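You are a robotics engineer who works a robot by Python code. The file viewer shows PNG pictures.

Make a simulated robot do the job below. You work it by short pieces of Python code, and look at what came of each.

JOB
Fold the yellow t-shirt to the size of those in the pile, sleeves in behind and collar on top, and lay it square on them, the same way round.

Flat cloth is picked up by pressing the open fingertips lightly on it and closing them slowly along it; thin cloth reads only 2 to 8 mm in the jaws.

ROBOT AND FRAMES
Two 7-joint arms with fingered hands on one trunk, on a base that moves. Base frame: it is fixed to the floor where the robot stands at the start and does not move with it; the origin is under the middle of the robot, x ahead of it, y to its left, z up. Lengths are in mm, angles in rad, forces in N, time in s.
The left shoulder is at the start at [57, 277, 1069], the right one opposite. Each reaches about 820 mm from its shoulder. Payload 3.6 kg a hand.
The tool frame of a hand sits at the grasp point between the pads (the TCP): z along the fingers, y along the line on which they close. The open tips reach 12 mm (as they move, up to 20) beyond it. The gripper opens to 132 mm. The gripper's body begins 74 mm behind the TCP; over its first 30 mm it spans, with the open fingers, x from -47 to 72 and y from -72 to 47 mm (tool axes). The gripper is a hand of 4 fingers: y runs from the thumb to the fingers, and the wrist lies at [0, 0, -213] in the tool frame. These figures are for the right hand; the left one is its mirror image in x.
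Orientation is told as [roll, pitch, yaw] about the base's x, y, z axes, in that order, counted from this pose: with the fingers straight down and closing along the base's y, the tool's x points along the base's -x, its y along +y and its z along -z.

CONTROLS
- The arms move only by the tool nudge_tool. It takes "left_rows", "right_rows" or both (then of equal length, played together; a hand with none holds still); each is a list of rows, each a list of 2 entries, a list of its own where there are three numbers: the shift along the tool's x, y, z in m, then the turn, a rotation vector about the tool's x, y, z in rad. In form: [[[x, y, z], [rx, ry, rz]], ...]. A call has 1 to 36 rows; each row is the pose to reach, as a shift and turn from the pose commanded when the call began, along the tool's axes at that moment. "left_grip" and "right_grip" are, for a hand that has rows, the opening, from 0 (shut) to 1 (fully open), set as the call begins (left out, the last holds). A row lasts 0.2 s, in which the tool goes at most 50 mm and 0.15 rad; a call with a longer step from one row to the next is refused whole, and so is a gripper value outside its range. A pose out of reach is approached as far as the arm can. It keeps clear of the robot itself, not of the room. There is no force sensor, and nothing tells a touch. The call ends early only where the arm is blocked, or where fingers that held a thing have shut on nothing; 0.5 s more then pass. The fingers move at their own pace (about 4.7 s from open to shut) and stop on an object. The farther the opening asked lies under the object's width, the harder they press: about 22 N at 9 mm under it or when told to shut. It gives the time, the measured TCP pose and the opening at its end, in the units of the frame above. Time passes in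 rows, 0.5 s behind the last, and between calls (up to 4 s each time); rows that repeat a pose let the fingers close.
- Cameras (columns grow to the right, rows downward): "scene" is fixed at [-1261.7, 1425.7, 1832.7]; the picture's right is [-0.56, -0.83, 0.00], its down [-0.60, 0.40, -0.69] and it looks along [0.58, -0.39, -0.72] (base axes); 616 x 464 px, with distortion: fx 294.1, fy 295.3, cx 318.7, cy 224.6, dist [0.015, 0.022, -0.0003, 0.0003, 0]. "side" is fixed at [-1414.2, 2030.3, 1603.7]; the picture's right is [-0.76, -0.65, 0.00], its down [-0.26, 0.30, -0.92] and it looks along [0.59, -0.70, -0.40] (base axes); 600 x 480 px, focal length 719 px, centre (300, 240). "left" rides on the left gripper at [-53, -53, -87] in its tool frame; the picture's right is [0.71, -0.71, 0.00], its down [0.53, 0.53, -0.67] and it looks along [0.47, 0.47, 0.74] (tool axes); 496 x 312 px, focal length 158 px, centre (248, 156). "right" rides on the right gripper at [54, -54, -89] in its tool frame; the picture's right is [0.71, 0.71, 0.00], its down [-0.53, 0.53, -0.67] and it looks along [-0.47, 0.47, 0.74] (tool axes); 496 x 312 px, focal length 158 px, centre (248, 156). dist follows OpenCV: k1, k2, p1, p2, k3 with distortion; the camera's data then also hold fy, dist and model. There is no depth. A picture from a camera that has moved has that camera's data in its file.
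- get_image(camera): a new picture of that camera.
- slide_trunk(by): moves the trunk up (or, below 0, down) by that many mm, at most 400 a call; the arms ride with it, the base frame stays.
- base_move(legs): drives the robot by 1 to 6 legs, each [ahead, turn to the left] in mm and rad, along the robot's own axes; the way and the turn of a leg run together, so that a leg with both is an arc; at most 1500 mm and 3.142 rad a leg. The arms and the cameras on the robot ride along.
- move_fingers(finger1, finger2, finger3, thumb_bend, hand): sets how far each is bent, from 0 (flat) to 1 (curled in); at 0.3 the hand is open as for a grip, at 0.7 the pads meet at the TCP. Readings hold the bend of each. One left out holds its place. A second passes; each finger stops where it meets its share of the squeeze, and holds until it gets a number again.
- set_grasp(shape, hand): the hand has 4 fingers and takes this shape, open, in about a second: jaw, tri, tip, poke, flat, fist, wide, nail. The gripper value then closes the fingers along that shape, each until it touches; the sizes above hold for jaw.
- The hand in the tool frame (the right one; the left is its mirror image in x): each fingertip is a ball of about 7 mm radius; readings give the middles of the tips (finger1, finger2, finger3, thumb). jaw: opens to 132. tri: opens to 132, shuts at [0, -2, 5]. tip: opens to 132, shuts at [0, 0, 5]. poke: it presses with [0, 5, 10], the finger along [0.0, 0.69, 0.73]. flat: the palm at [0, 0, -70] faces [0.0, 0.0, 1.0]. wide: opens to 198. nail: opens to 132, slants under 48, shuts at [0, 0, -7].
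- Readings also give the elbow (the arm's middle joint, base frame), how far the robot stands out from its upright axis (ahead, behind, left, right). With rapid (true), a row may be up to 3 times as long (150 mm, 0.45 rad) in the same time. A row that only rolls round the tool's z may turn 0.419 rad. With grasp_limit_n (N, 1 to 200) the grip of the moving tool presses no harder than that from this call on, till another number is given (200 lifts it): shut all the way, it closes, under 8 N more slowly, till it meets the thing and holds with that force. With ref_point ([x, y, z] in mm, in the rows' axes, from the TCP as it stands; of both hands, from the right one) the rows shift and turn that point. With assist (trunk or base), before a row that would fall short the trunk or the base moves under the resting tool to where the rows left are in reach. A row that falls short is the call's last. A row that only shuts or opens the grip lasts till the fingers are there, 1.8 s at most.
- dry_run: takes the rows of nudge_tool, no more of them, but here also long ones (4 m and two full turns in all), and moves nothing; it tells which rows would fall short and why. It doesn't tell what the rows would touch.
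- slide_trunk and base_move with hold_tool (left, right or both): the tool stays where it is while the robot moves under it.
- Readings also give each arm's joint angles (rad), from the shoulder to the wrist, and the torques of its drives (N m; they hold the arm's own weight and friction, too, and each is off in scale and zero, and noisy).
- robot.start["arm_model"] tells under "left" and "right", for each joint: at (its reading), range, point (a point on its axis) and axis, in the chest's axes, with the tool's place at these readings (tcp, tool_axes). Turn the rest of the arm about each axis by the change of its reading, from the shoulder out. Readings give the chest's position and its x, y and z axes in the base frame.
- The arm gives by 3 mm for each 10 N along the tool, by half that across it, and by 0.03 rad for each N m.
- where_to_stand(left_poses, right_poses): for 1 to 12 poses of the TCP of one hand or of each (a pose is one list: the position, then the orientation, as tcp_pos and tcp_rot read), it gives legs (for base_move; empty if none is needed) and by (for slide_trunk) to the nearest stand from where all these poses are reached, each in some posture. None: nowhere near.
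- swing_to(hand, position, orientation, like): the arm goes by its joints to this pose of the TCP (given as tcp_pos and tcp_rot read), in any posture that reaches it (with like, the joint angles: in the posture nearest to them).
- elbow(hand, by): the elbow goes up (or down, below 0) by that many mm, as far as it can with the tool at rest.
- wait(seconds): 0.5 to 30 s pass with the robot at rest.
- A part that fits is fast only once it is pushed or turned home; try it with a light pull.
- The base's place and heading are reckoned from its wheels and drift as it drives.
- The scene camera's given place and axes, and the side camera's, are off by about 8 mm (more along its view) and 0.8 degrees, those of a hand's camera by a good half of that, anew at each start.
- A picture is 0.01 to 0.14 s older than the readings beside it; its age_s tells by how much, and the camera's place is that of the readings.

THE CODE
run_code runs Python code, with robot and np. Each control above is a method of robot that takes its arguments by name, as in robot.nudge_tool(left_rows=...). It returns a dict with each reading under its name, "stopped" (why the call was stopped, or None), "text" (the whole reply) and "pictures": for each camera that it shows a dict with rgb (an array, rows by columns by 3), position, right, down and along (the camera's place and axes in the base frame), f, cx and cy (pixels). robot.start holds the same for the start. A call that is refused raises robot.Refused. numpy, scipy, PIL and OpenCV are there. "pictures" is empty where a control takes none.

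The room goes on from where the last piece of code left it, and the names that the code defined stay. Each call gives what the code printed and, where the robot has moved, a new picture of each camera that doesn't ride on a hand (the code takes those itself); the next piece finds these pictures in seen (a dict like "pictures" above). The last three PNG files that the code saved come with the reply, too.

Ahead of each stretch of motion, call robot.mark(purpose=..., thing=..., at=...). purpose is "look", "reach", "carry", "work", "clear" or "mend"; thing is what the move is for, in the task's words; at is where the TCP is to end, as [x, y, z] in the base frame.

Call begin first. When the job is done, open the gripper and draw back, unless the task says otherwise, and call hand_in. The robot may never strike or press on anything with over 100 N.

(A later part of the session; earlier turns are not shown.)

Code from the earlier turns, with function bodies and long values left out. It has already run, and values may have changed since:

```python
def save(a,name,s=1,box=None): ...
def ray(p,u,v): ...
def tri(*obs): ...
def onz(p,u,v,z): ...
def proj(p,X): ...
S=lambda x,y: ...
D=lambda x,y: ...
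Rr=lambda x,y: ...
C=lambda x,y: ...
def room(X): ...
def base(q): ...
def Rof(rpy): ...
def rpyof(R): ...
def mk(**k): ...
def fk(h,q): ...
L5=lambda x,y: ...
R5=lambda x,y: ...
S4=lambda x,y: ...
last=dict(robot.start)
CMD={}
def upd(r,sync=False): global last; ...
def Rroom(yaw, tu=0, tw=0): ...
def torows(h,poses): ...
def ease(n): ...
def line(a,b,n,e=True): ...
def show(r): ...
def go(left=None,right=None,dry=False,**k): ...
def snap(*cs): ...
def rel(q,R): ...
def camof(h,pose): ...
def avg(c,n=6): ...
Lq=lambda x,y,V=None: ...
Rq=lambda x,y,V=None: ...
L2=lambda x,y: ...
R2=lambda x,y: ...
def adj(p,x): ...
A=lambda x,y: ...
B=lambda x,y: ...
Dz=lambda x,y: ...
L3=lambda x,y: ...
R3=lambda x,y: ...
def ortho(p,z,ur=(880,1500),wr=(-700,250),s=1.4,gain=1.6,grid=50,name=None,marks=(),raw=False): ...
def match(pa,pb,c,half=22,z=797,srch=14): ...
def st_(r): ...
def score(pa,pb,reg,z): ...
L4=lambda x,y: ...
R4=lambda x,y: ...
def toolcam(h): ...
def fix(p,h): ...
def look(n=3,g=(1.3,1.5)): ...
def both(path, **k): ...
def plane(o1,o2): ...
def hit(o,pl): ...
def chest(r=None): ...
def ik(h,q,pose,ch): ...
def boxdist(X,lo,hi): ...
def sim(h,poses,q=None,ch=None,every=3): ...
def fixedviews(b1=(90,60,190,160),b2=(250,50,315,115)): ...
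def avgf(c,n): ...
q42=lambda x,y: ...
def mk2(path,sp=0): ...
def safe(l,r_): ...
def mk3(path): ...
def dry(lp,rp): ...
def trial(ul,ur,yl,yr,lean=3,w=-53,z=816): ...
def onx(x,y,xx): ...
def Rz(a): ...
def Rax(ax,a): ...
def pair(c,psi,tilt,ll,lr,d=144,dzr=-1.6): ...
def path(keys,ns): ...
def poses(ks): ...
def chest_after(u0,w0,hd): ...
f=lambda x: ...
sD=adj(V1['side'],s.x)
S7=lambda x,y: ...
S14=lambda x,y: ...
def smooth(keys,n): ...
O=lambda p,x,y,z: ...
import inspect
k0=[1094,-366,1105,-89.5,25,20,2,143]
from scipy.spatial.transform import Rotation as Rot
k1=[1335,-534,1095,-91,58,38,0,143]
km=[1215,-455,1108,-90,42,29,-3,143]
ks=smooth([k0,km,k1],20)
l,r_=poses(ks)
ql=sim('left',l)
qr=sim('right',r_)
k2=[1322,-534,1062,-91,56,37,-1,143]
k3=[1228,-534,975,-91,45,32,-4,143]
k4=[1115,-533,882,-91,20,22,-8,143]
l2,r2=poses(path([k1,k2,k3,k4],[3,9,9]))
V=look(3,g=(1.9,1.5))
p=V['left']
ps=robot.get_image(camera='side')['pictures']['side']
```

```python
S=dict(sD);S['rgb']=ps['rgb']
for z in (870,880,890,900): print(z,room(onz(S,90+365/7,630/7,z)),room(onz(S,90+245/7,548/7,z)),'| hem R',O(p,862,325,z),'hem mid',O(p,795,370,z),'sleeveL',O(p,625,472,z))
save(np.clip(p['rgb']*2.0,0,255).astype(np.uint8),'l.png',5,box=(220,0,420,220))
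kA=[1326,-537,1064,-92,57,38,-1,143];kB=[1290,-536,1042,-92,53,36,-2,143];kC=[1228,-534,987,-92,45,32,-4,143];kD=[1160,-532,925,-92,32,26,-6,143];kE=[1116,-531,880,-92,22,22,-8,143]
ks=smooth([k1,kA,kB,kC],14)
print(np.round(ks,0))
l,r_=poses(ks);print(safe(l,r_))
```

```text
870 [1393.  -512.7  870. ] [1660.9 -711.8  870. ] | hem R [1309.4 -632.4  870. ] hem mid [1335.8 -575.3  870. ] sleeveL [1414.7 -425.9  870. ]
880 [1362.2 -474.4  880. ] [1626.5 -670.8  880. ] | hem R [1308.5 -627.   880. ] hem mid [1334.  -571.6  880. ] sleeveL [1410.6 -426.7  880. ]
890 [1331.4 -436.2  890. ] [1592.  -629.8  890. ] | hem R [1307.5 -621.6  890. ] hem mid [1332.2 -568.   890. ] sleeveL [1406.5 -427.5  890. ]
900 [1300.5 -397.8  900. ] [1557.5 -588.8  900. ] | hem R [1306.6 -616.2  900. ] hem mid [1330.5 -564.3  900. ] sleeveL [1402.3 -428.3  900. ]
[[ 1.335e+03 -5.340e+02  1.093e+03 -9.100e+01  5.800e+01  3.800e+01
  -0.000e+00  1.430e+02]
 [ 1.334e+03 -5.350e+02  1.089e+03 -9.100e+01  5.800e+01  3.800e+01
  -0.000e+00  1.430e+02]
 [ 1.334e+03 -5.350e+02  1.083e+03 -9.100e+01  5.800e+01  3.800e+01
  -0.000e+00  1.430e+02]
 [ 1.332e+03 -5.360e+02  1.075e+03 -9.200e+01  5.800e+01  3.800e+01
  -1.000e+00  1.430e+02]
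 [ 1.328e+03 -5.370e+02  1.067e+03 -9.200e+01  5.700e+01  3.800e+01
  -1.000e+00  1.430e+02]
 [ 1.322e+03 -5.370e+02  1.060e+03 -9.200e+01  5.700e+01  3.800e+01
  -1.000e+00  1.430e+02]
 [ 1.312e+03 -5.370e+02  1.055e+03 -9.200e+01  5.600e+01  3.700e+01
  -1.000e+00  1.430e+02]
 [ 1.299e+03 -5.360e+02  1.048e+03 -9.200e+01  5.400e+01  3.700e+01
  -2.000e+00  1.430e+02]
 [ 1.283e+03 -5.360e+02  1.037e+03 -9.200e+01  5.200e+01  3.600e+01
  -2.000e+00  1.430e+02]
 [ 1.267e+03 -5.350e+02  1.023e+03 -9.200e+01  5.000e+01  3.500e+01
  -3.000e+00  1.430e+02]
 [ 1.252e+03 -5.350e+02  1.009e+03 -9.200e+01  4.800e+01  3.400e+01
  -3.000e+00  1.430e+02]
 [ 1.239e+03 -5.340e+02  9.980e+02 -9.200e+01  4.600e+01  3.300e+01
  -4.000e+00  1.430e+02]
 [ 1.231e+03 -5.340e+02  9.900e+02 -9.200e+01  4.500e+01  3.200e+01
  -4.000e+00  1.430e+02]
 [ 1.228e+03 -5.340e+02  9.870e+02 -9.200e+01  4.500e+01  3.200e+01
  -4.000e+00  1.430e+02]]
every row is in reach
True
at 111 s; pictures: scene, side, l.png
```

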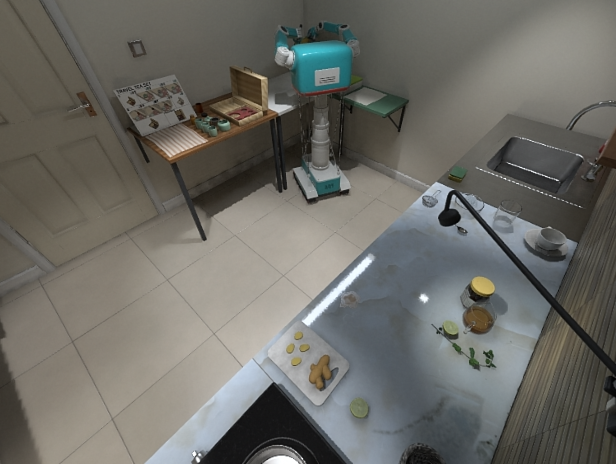

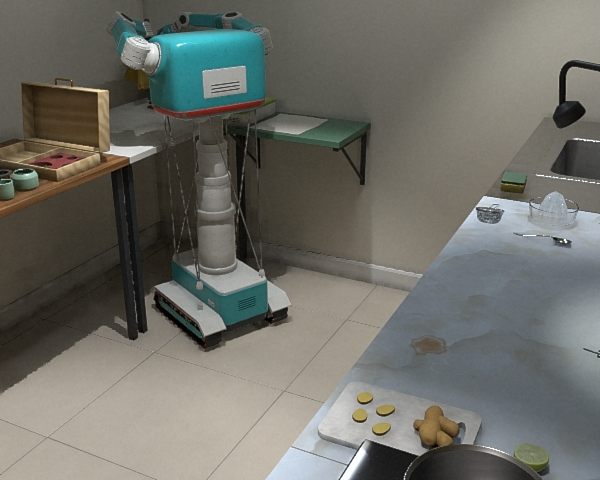

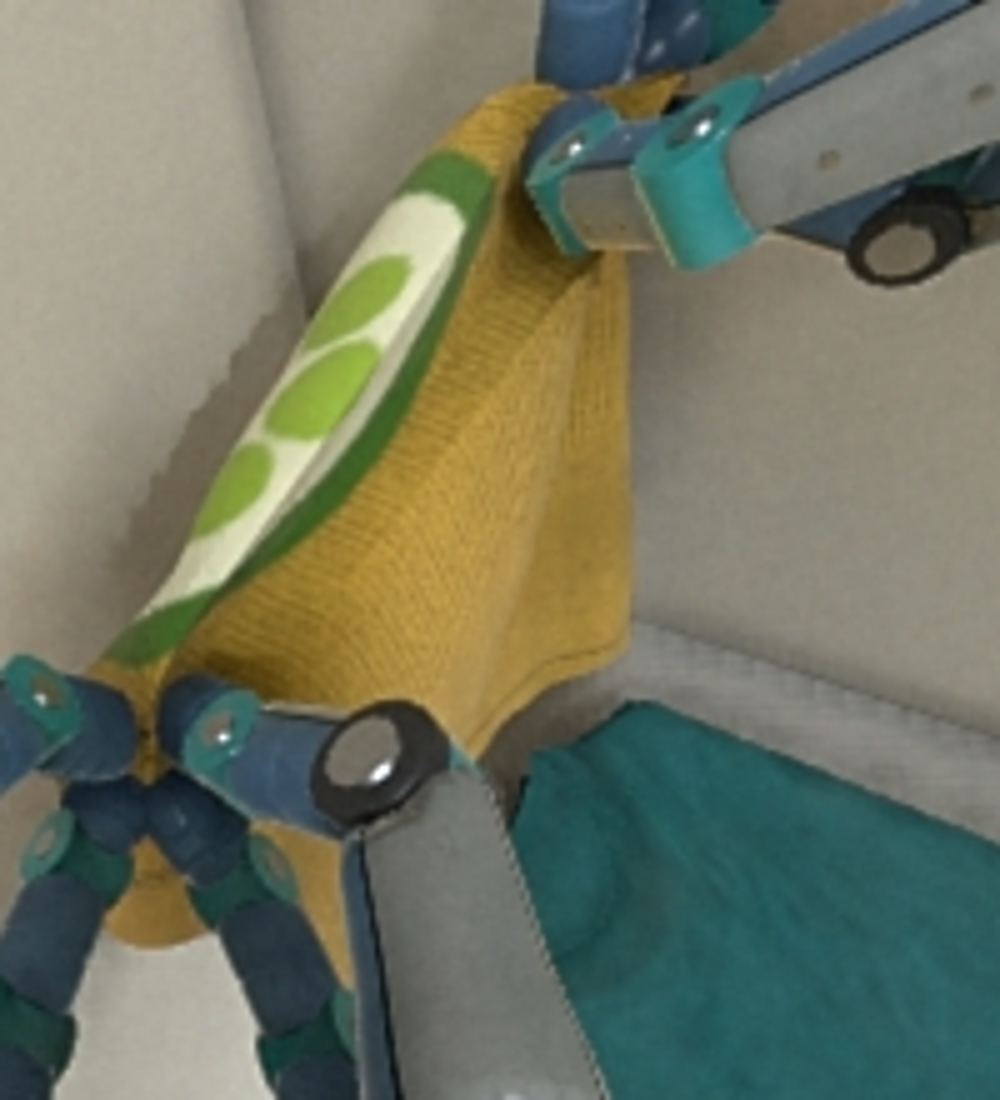

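```python
kA=[1329,-536,1067,-92,57,38,-1,143];kA2=[1314,-537,1050,-92,56,37,-1,143];kB=[1284,-536,1033,-92,53,36,-2,143];kC=[1239,-535,998,-92,47,33,-4,143]
from scipy.interpolate import CubicSpline
def smooth2(keys,n,ease=True):
    keys=np.array(keys,float);s=np.r_[0,np.cumsum(np.linalg.norm(np.diff(keys[:,:3],axis=0),axis=1))];cs=CubicSpline(s/s[-1],keys,bc_type='natural');t=np.arange(1,n+1)/n
    return list(cs(0.7*(3*t*t-2*t**3)+0.3*t if ease else t))
ks=smooth2([k1,kA,kA2,kB,kC],14)
l,r_=poses(ks)
if safe(l,r_):
    r=go(l,r_)
    V=look(2,g=(1.9,1.5))
```

```text
every row is in reach
t 114.3 stopped None
left [1242.2 -463.9  997.6] cmd [1241.5 -463.5  998. ] rot [-32.7 -47.1  -2.4] w 9.0 elbow [1091.7  -73.1 1225.9] q [ 1.86  0.16 -1.85  1.07 -2.17  0.73  0.43]
right [1236.7 -606.8  995.8] cmd [1236.5 -606.5  996.4] rot [ 47.   -2.7 -94.9] w 9.8 elbow [ 812.6 -591.8 1252.8] q [ 1.76  0.88 -1.97  1.3   1.54 -0.37  0.59]
at 114 s; pictures: scene, side, l.png, r.png
```

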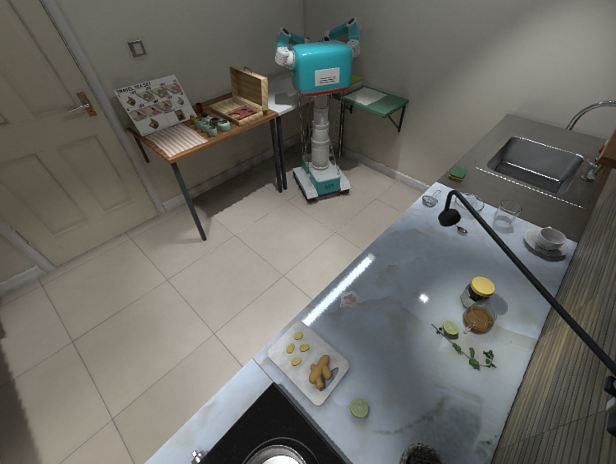

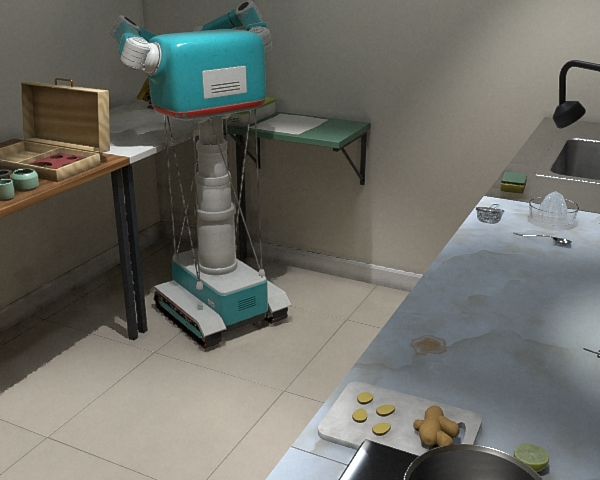

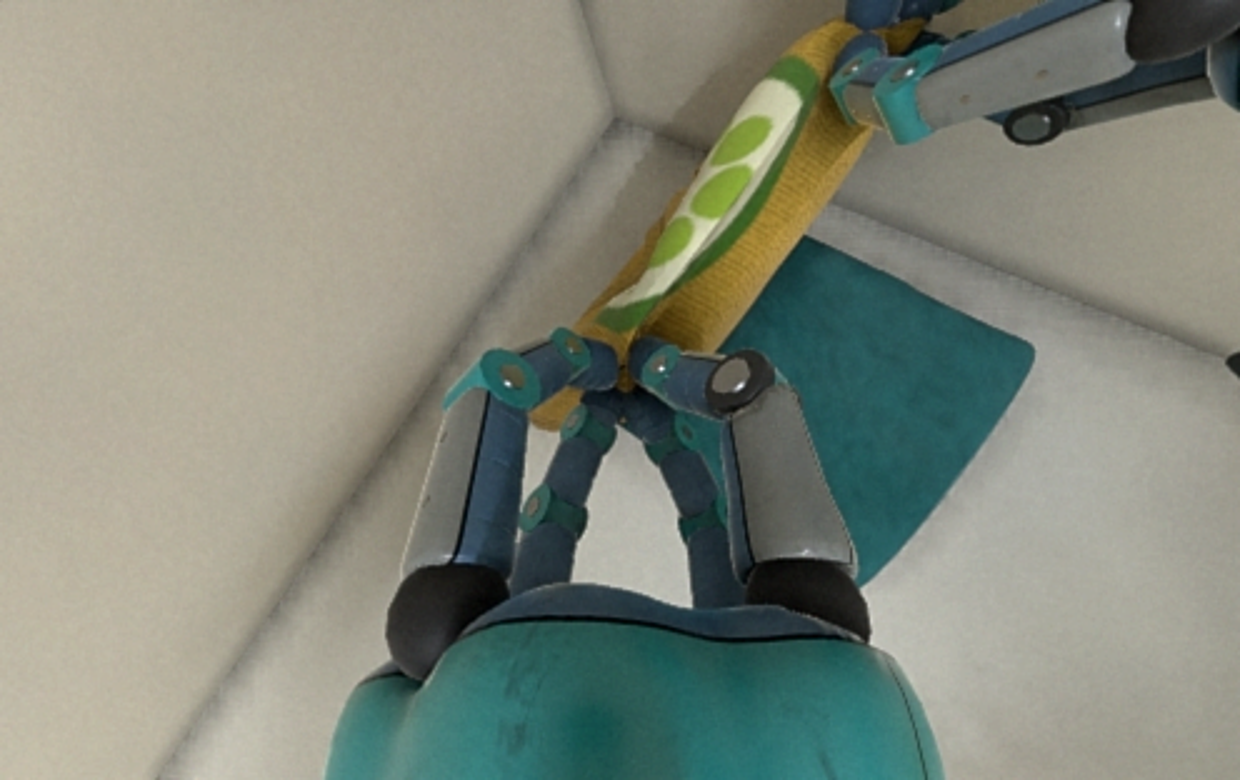

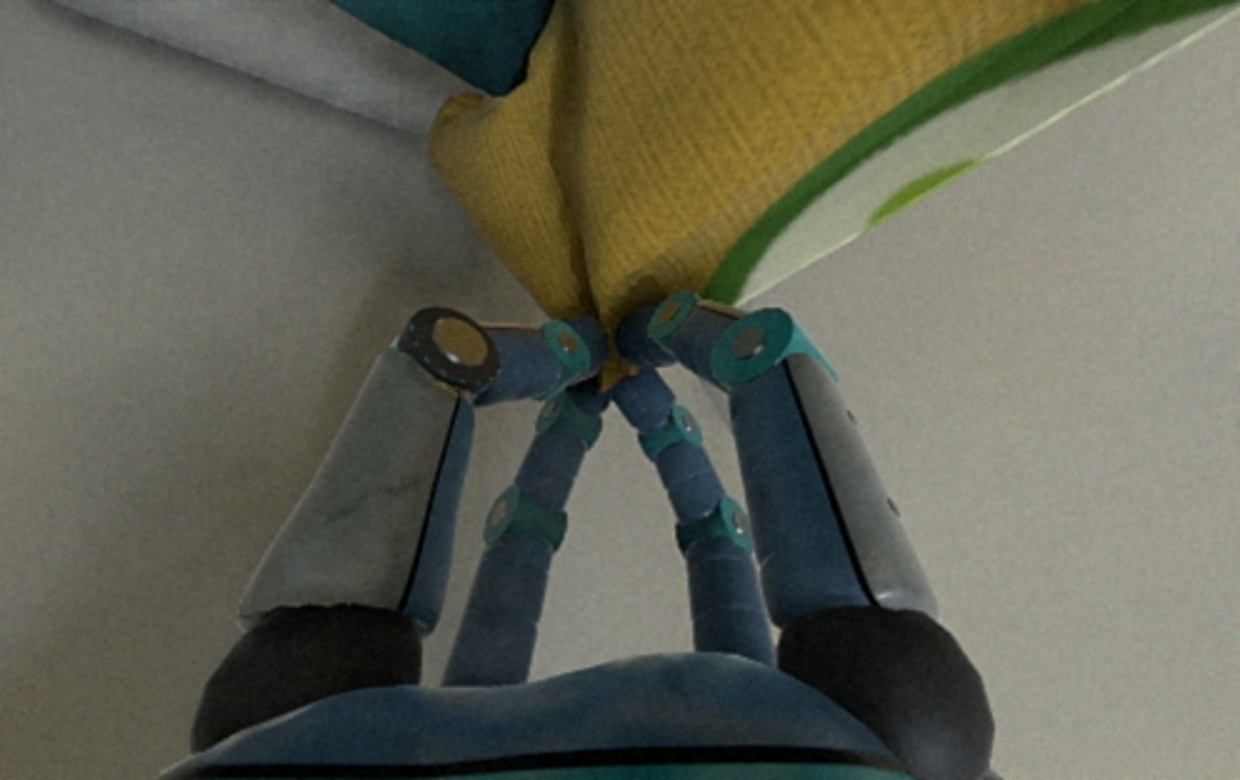

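```python
p=V['right'];print(room(p['position']))
for z in (830,843,860):print(z,O(p,500,95,z),O(p,455,97,z),O(p,430,150,z),O(p,527,70,z))
save(np.clip(p['rgb']*2.2,0,255).astype(np.uint8),'r.png',7,box=(130,0,290,120))
ps=avgf('side',3) if False else robot.get_image(camera='side')['pictures']['side']
save(np.clip(ps['rgb']*1.8,0,255).astype(np.uint8),'side.png',12,box=(115,65,185,125))
ortho(V['left'],845,ur=(1040,1450),wr=(-700,-380),s=2.5,gain=2.2,grid=50,name='o.png')
```

```text
[1151.7 -548.9 1014. ]
830 [1308.2 -631.6  830. ] [1288.2 -642.3  830. ] [1289.1 -673.2  830. ] [1314.  -614.9  830. ]
843 [1297.1 -625.7  843. ] [1278.5 -635.8  843. ] [1279.3 -664.5  843. ] [1302.6 -610.2  843. ]
860 [1282.6 -618.1  860. ] [1265.9 -627.1  860. ] [1266.7 -652.9  860. ] [1287.5 -604.1  860. ]
at 114 s; pictures: r.png, side.png, o.png
```

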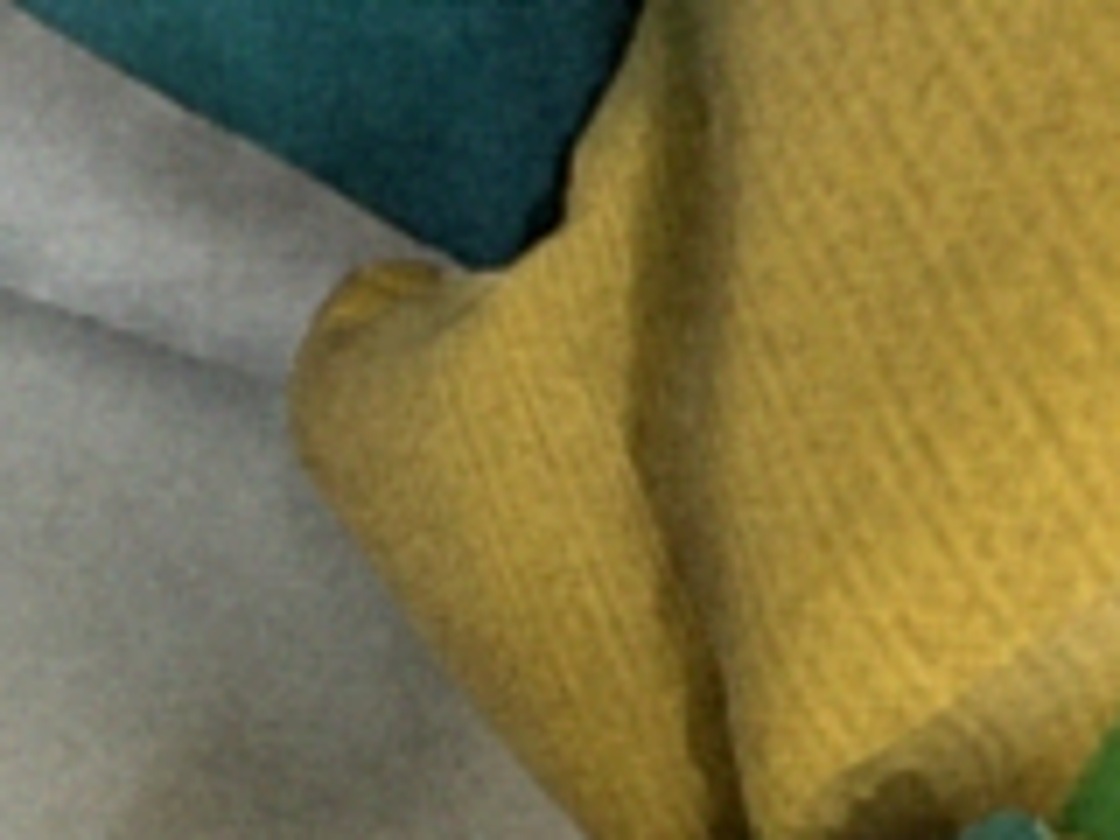

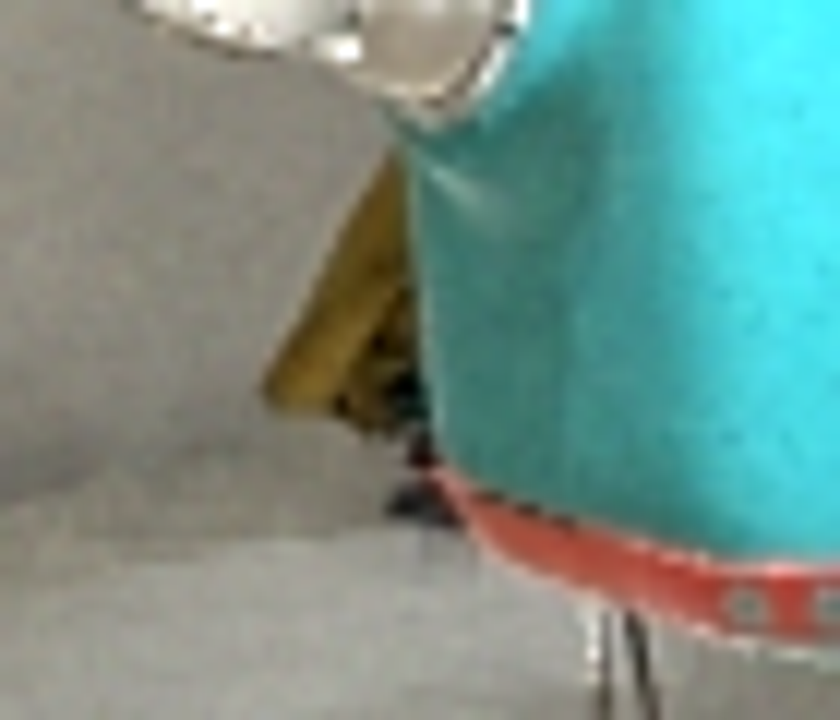

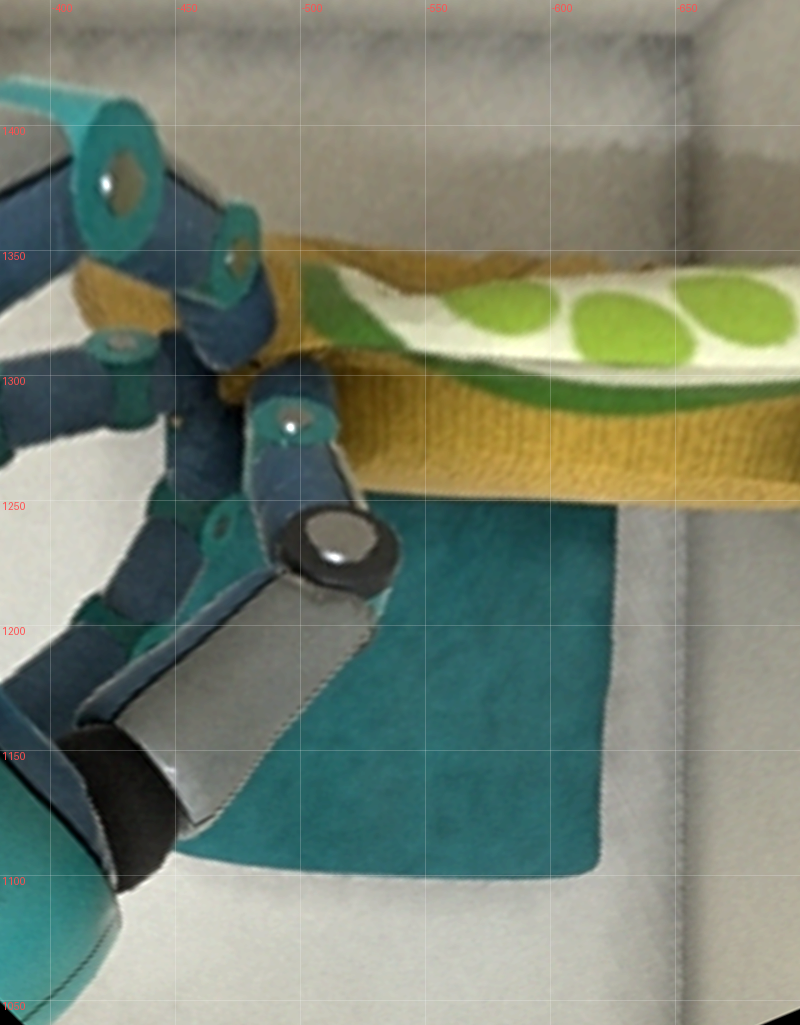

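```python
kD=[1188,-533,953,-92,38,29,-5,143];kE=[1143,-532,910,-92,29,25,-7,144];kF=[1114,-531,880,-92,23,22,-8,145]
ks=smooth2([kC,kD,kE,kF],14)
l,r_=poses(ks);sim('right',r_,every=5)
if safe(l,r_):
    r=go(l,r_)
    V=look(2,g=(1.9,1.7))
    ortho(V['left'],865,ur=(1040,1450),wr=(-700,-380),s=2.5,gain=2.2,grid=50,name='o.png')
```

```text
right 4 q [ 1.76  0.92 -2.03  1.41  1.51 -0.43  0.64] minmargin 0.54 j3 err 0.000 elbow [ 803. -599. 1255.] wrist [1061. -583. 1124.] lid 829
right 9 q [ 1.76  0.93 -2.1   1.51  1.5  -0.54  0.67] minmargin 0.46 j3 err 0.000 elbow [ 799. -603. 1252.] wrist [1038. -574. 1092.] lid 819
right 13 q [ 1.74  0.92 -2.14  1.54  1.51 -0.59  0.66] minmargin 0.43 j3 err 0.000 elbow [ 801. -603. 1246.] wrist [1030. -571. 1073.] lid 816
every row is in reach
t 117.7 stopped None
left [1116.4 -458.8  880.8] cmd [1116.5 -458.5  880. ] rot [-22. -23.  -2.] w 9.0 elbow [1065.1 -102.3 1157. ] q [ 1.68 -0.03 -1.67  0.99 -1.9   0.94  0.34]
right [1113.3 -602.9  881.2] cmd [1111.5 -603.5  878.4] rot [ 23.4  -7.4 -94.9] w 9.8 elbow [ 799.4 -603.8 1248. ] q [ 1.74  0.93 -2.13  1.54  1.51 -0.59  0.66]
at 118 s; pictures: scene, side, l.png, r.png, o.png
```

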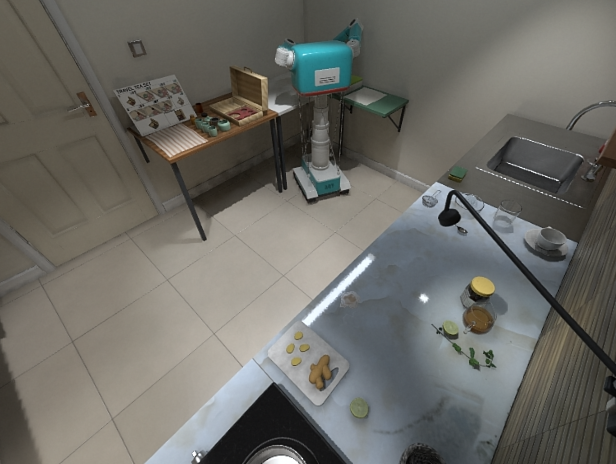

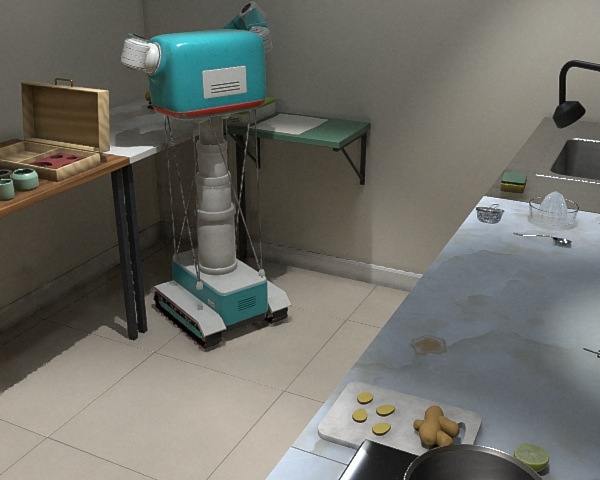

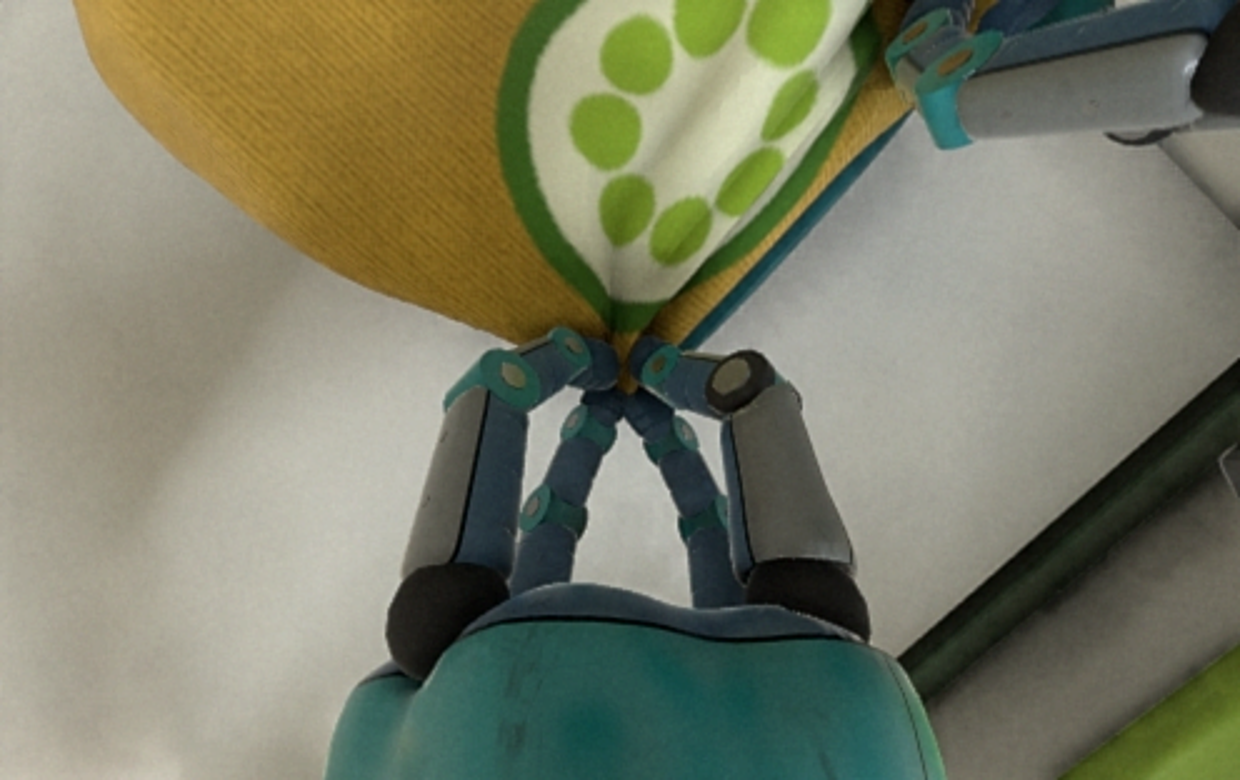

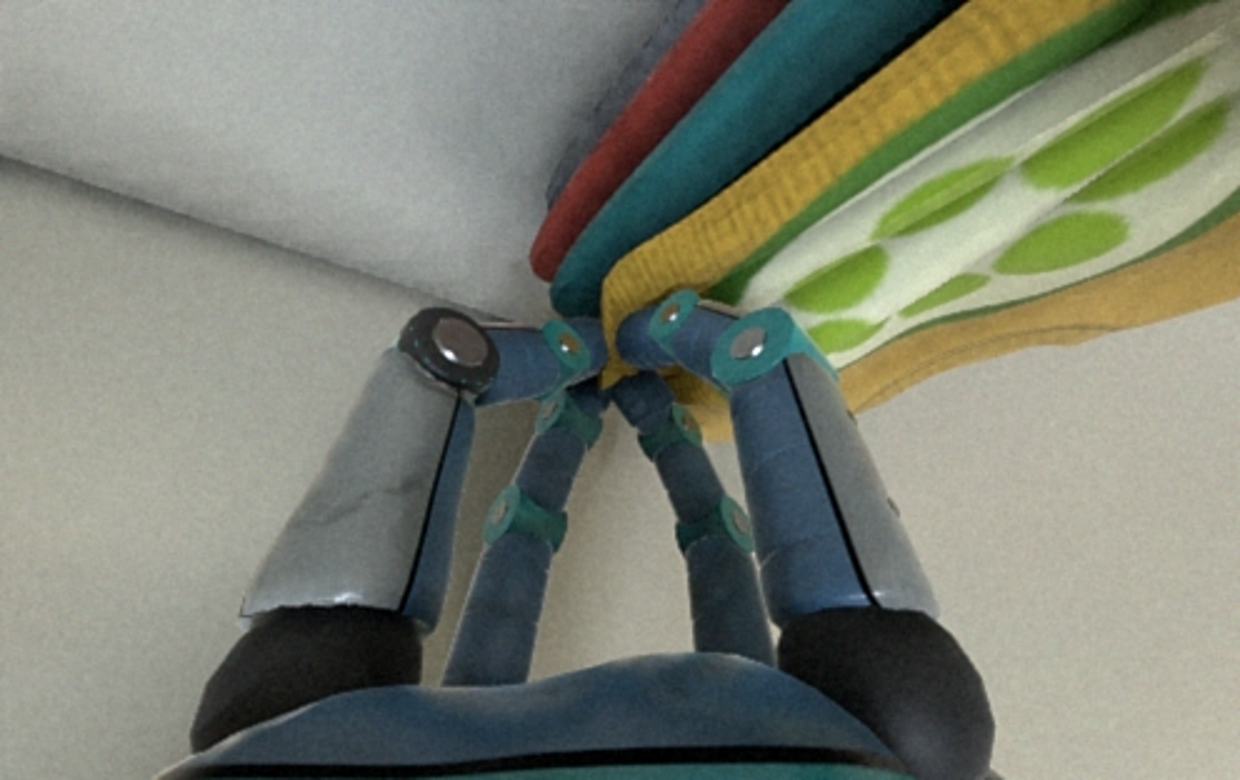

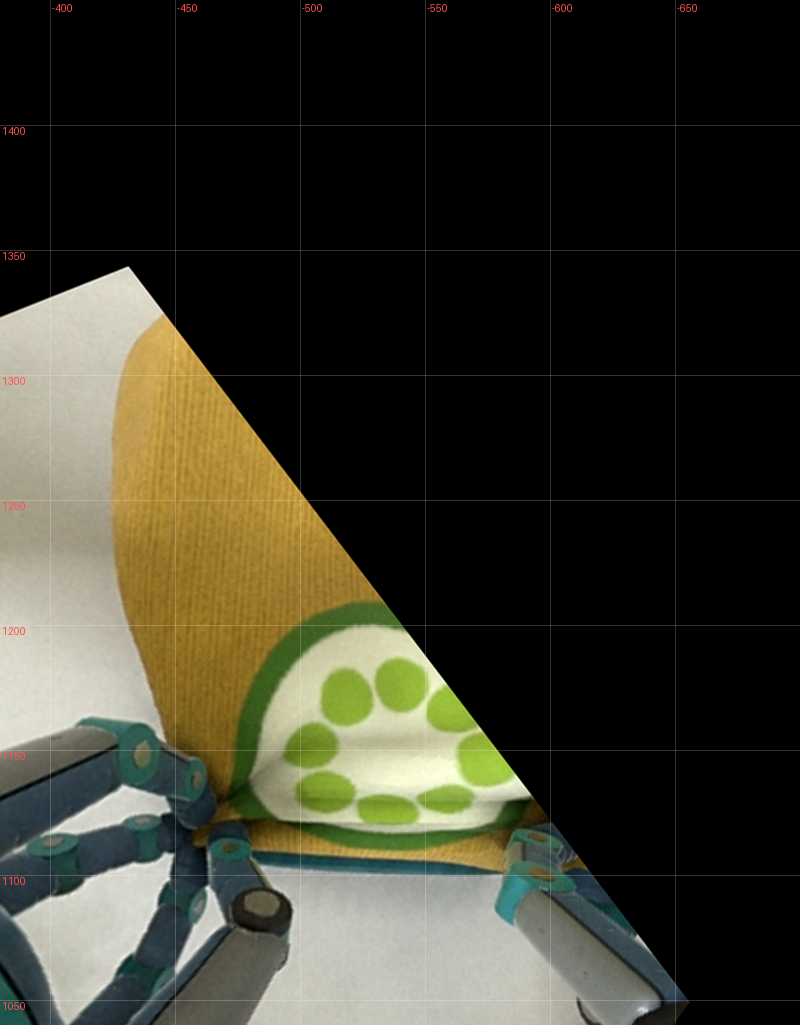

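```python
def camof(h,pose):
    p=V[h];P0,R0_=CMD[h];q=dict(p)
    q['position']=pose[0]+pose[1]@(R0_.T@(p['position']-P0))
    for k in ('right','down','along'):q[k]=pose[1]@(R0_.T@p[k])
    return q
box=np.array([[1105,-430,865],[1105,-630,865],[1320,-650,865],[1320,-420,865]],float)
def HL(u,w,z,psi,tilt,ll):return pair([u,w,z],psi,tilt,ll,0,0)[0]
def HR(u,w,z,psi,tilt,lr):return pair([u,w,z],psi,tilt,0,lr,0,0)[1]
for k in ([1170,-440,1020,-92,35,30],[1170,-450,1020,-92,35,35],[1160,-450,1030,-92,35,32],[1150,-460,1010,-92,38,30]):
    print('L',k,proj(camof('left',HL(*k)),base(box)).round().tolist())
for k in ([1120,-595,1020,-92,10,-8],[1140,-595,1030,-92,0,-8],[1170,-595,1030,-92,0,-8],[1120,-590,1030,-92,0,-12]):
    print('R',k,proj(camof('right',HR(*k)),base(box)).round().tolist())
    sim('right',line(CMD['right'],HR(*k),6),every=6)
```

```text
L [1170, -440, 1020, -92, 35, 30] [[286.0, 187.0], [357.0, 90.0], [259.0, 19.0], [187.0, 122.0]]
L [1170, -450, 1020, -92, 35, 35] [[281.0, 196.0], [342.0, 99.0], [246.0, 35.0], [179.0, 135.0]]
L [1160, -450, 1030, -92, 35, 32] [[276.0, 189.0], [341.0, 96.0], [248.0, 30.0], [181.0, 128.0]]
L [1150, -460, 1010, -92, 38, 30] [[274.0, 194.0], [347.0, 93.0], [247.0, 24.0], [176.0, 127.0]]
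R [1120, -595, 1020, -92, 10, -8] [[417.0, -231.0], [215.0, 61.0], [296.0, 139.0], [450.0, 50.0]]
right 5 q [ 1.93  0.9  -1.99  1.32  1.96 -1.12  0.25] minmargin 0.58 j3 err 0.000 elbow [ 805. -577. 1302.] wrist [1084. -564. 1228.] lid 822
R [1140, -595, 1030, -92, 0, -8] [[402.0, -189.0], [221.0, 61.0], [299.0, 150.0], [463.0, 62.0]]
right 5 q [ 1.88  0.69 -1.96  0.93  2.08 -1.39  0.05] minmargin 0.60 j3 err 0.000 elbow [ 855. -540. 1278.] wrist [1141. -565. 1241.] lid 811
R [1170, -595, 1030, -92, 0, -8] [[386.0, -272.0], [202.0, 43.0], [290.0, 142.0], [460.0, 41.0]]
right 5 q [ 1.82  0.53 -1.93  0.61  2.09 -1.47 -0.08] minmargin 0.54 j6 err 0.000 elbow [ 888. -507. 1249.] wrist [1171. -565. 1241.] lid 771
R [1120, -590, 1030, -92, 0, -12] [[434.0, -170.0], [235.0, 68.0], [307.0, 152.0], [480.0, 75.0]]
right 5 q [ 1.94  0.76 -2.01  1.14  2.01 -1.33  0.18] minmargin 0.56 j3 err 0.000 elbow [ 838. -548. 1298.] wrist [1122. -546. 1238.] lid 806
at 118 s; pictures: none, as the robot has not moved
```

```python
la,ra=poses([[1111,-531,884,-92,23,22,-8,146]])
lb,rb=poses([[1110,-531,915,-92,23,22,-8,148]])
LE=HL(1160,-450,1030,-92,35,32);RE=HR(1120,-592,1020,-92,8,-9)
l=line(CMD['left'],la[0],4)+line(la[0],lb[0],3)+line(lb[0],LE,7)
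r_=line(CMD['right'],ra[0],4)+line(ra[0],rb[0],3)+line(rb[0],RE,7)
if safe(l,r_):
    robot.mark(purpose='clear',thing='yellow t-shirt',at=[float(x) for x in LE[0]])
    r=go(l,r_,left_grip=0.7,right_grip=0.3)
    V=look(3,g=(1.7,1.7))
    ortho(V['left'],865,ur=(1040,1400),wr=(-700,-380),s=2.8,gain=2.0,grid=50,name='o.png')
```

```text
every row is in reach
t 121.3 stopped None
left [1160.3 -450.2 1030.1] cmd [1160. -450. 1030.] rot [-31.8 -35.   -2.1] w 90.9 elbow [1102.5  -55.2 1248. ] q [ 1.88  0.25 -1.61  1.31 -2.03  0.95  0.41]
right [1120.3 -592.1 1021. ] cmd [1120. -592. 1020.] rot [  8.2  -9.  -93.4] w 39.8 elbow [ 810.8 -571.5 1303. ] q [ 1.94  0.88 -1.99  1.31  1.96 -1.16  0.26]
at 121 s; pictures: scene, side, l.png, r.png, o.png
```

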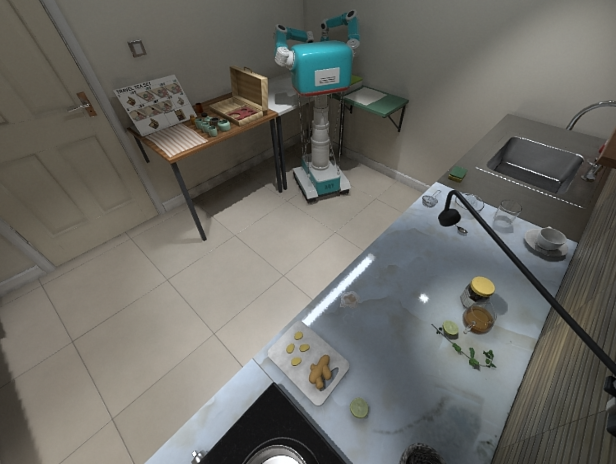

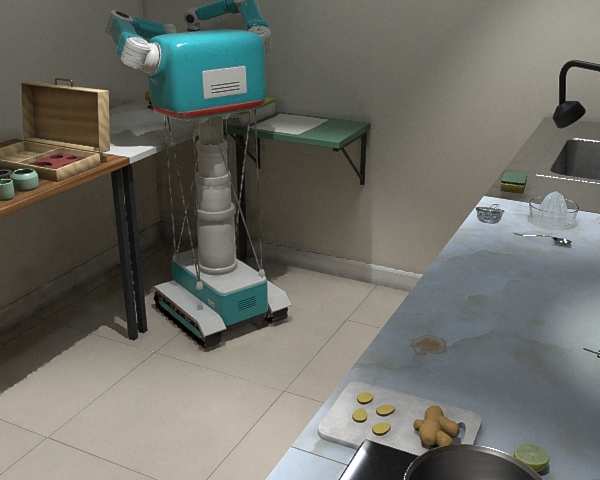

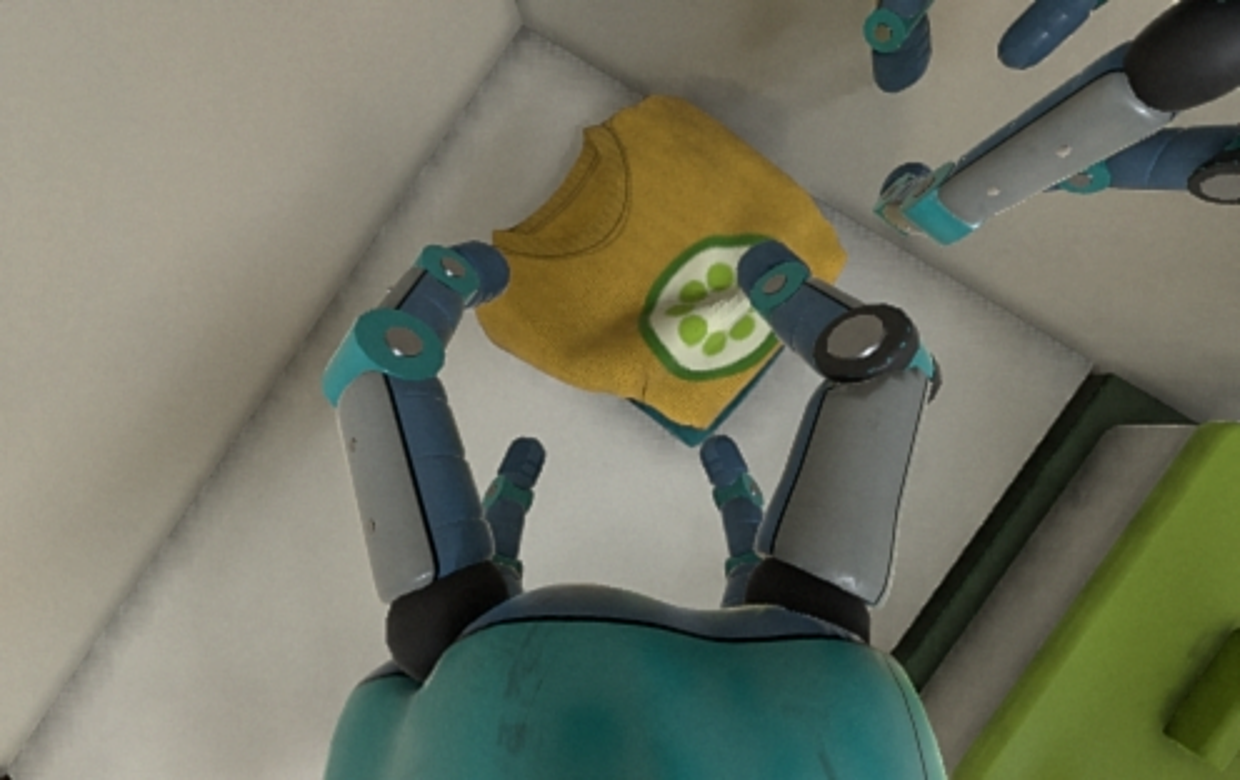

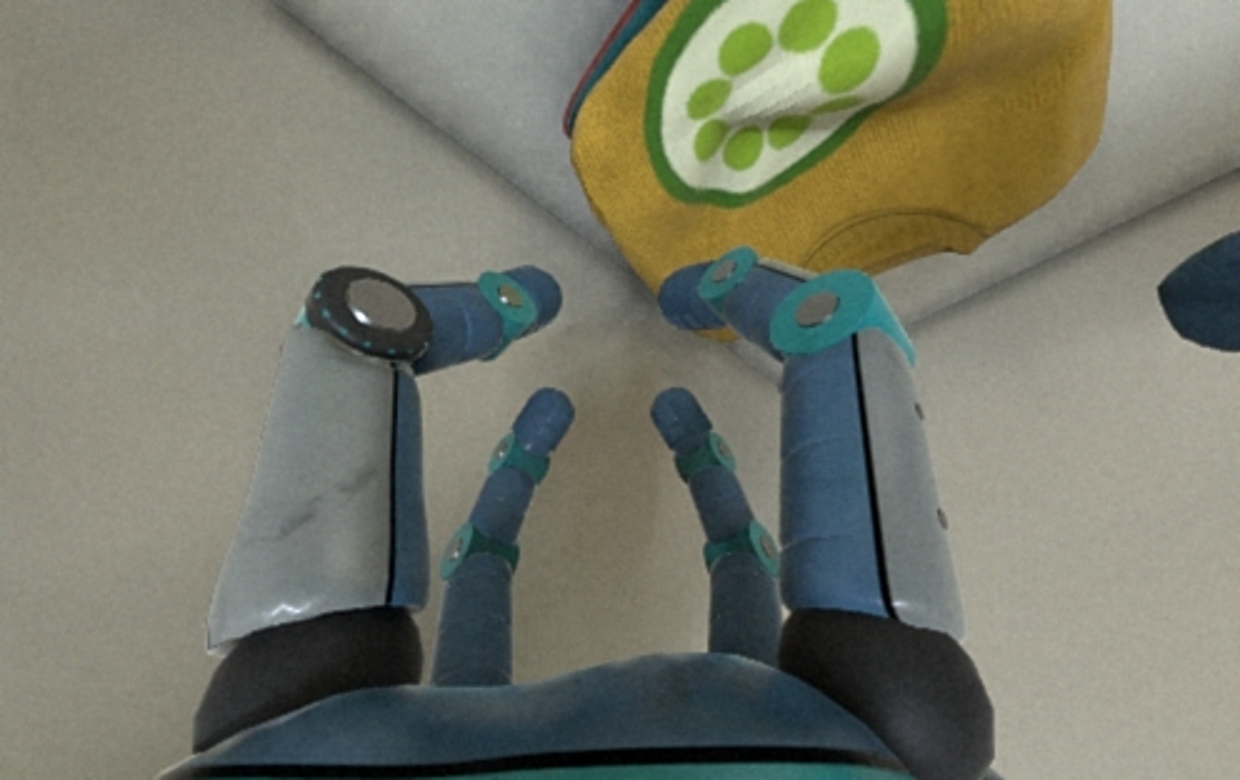

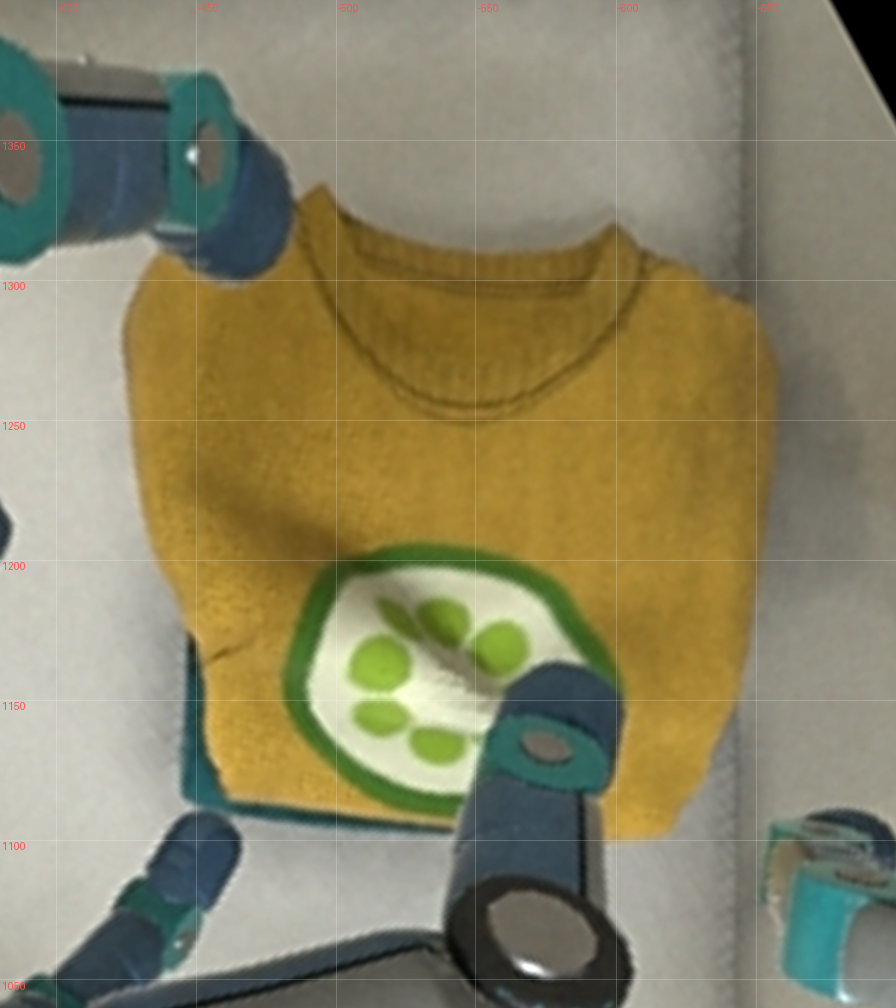

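```python
V=look(8,g=(1.7,1.7));VA=V
print(room(V['left']['position']),room(V['right']['position']))
save(np.clip(V['left']['rgb']*2.0,0,255).astype(np.uint8),'l.png',6,box=(170,25,360,190))
save(np.clip(V['right']['rgb']*2.0,0,255).astype(np.uint8),'r.png',5,box=(210,0,460,150))
ortho(V['right'],875,ur=(1040,1400),wr=(-700,-380),s=2.8,gain=2.0,grid=50,name='o.png')
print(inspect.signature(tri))
```

```text
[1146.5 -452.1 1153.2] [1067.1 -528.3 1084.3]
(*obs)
at 121 s; pictures: l.png, r.png, o.png
```

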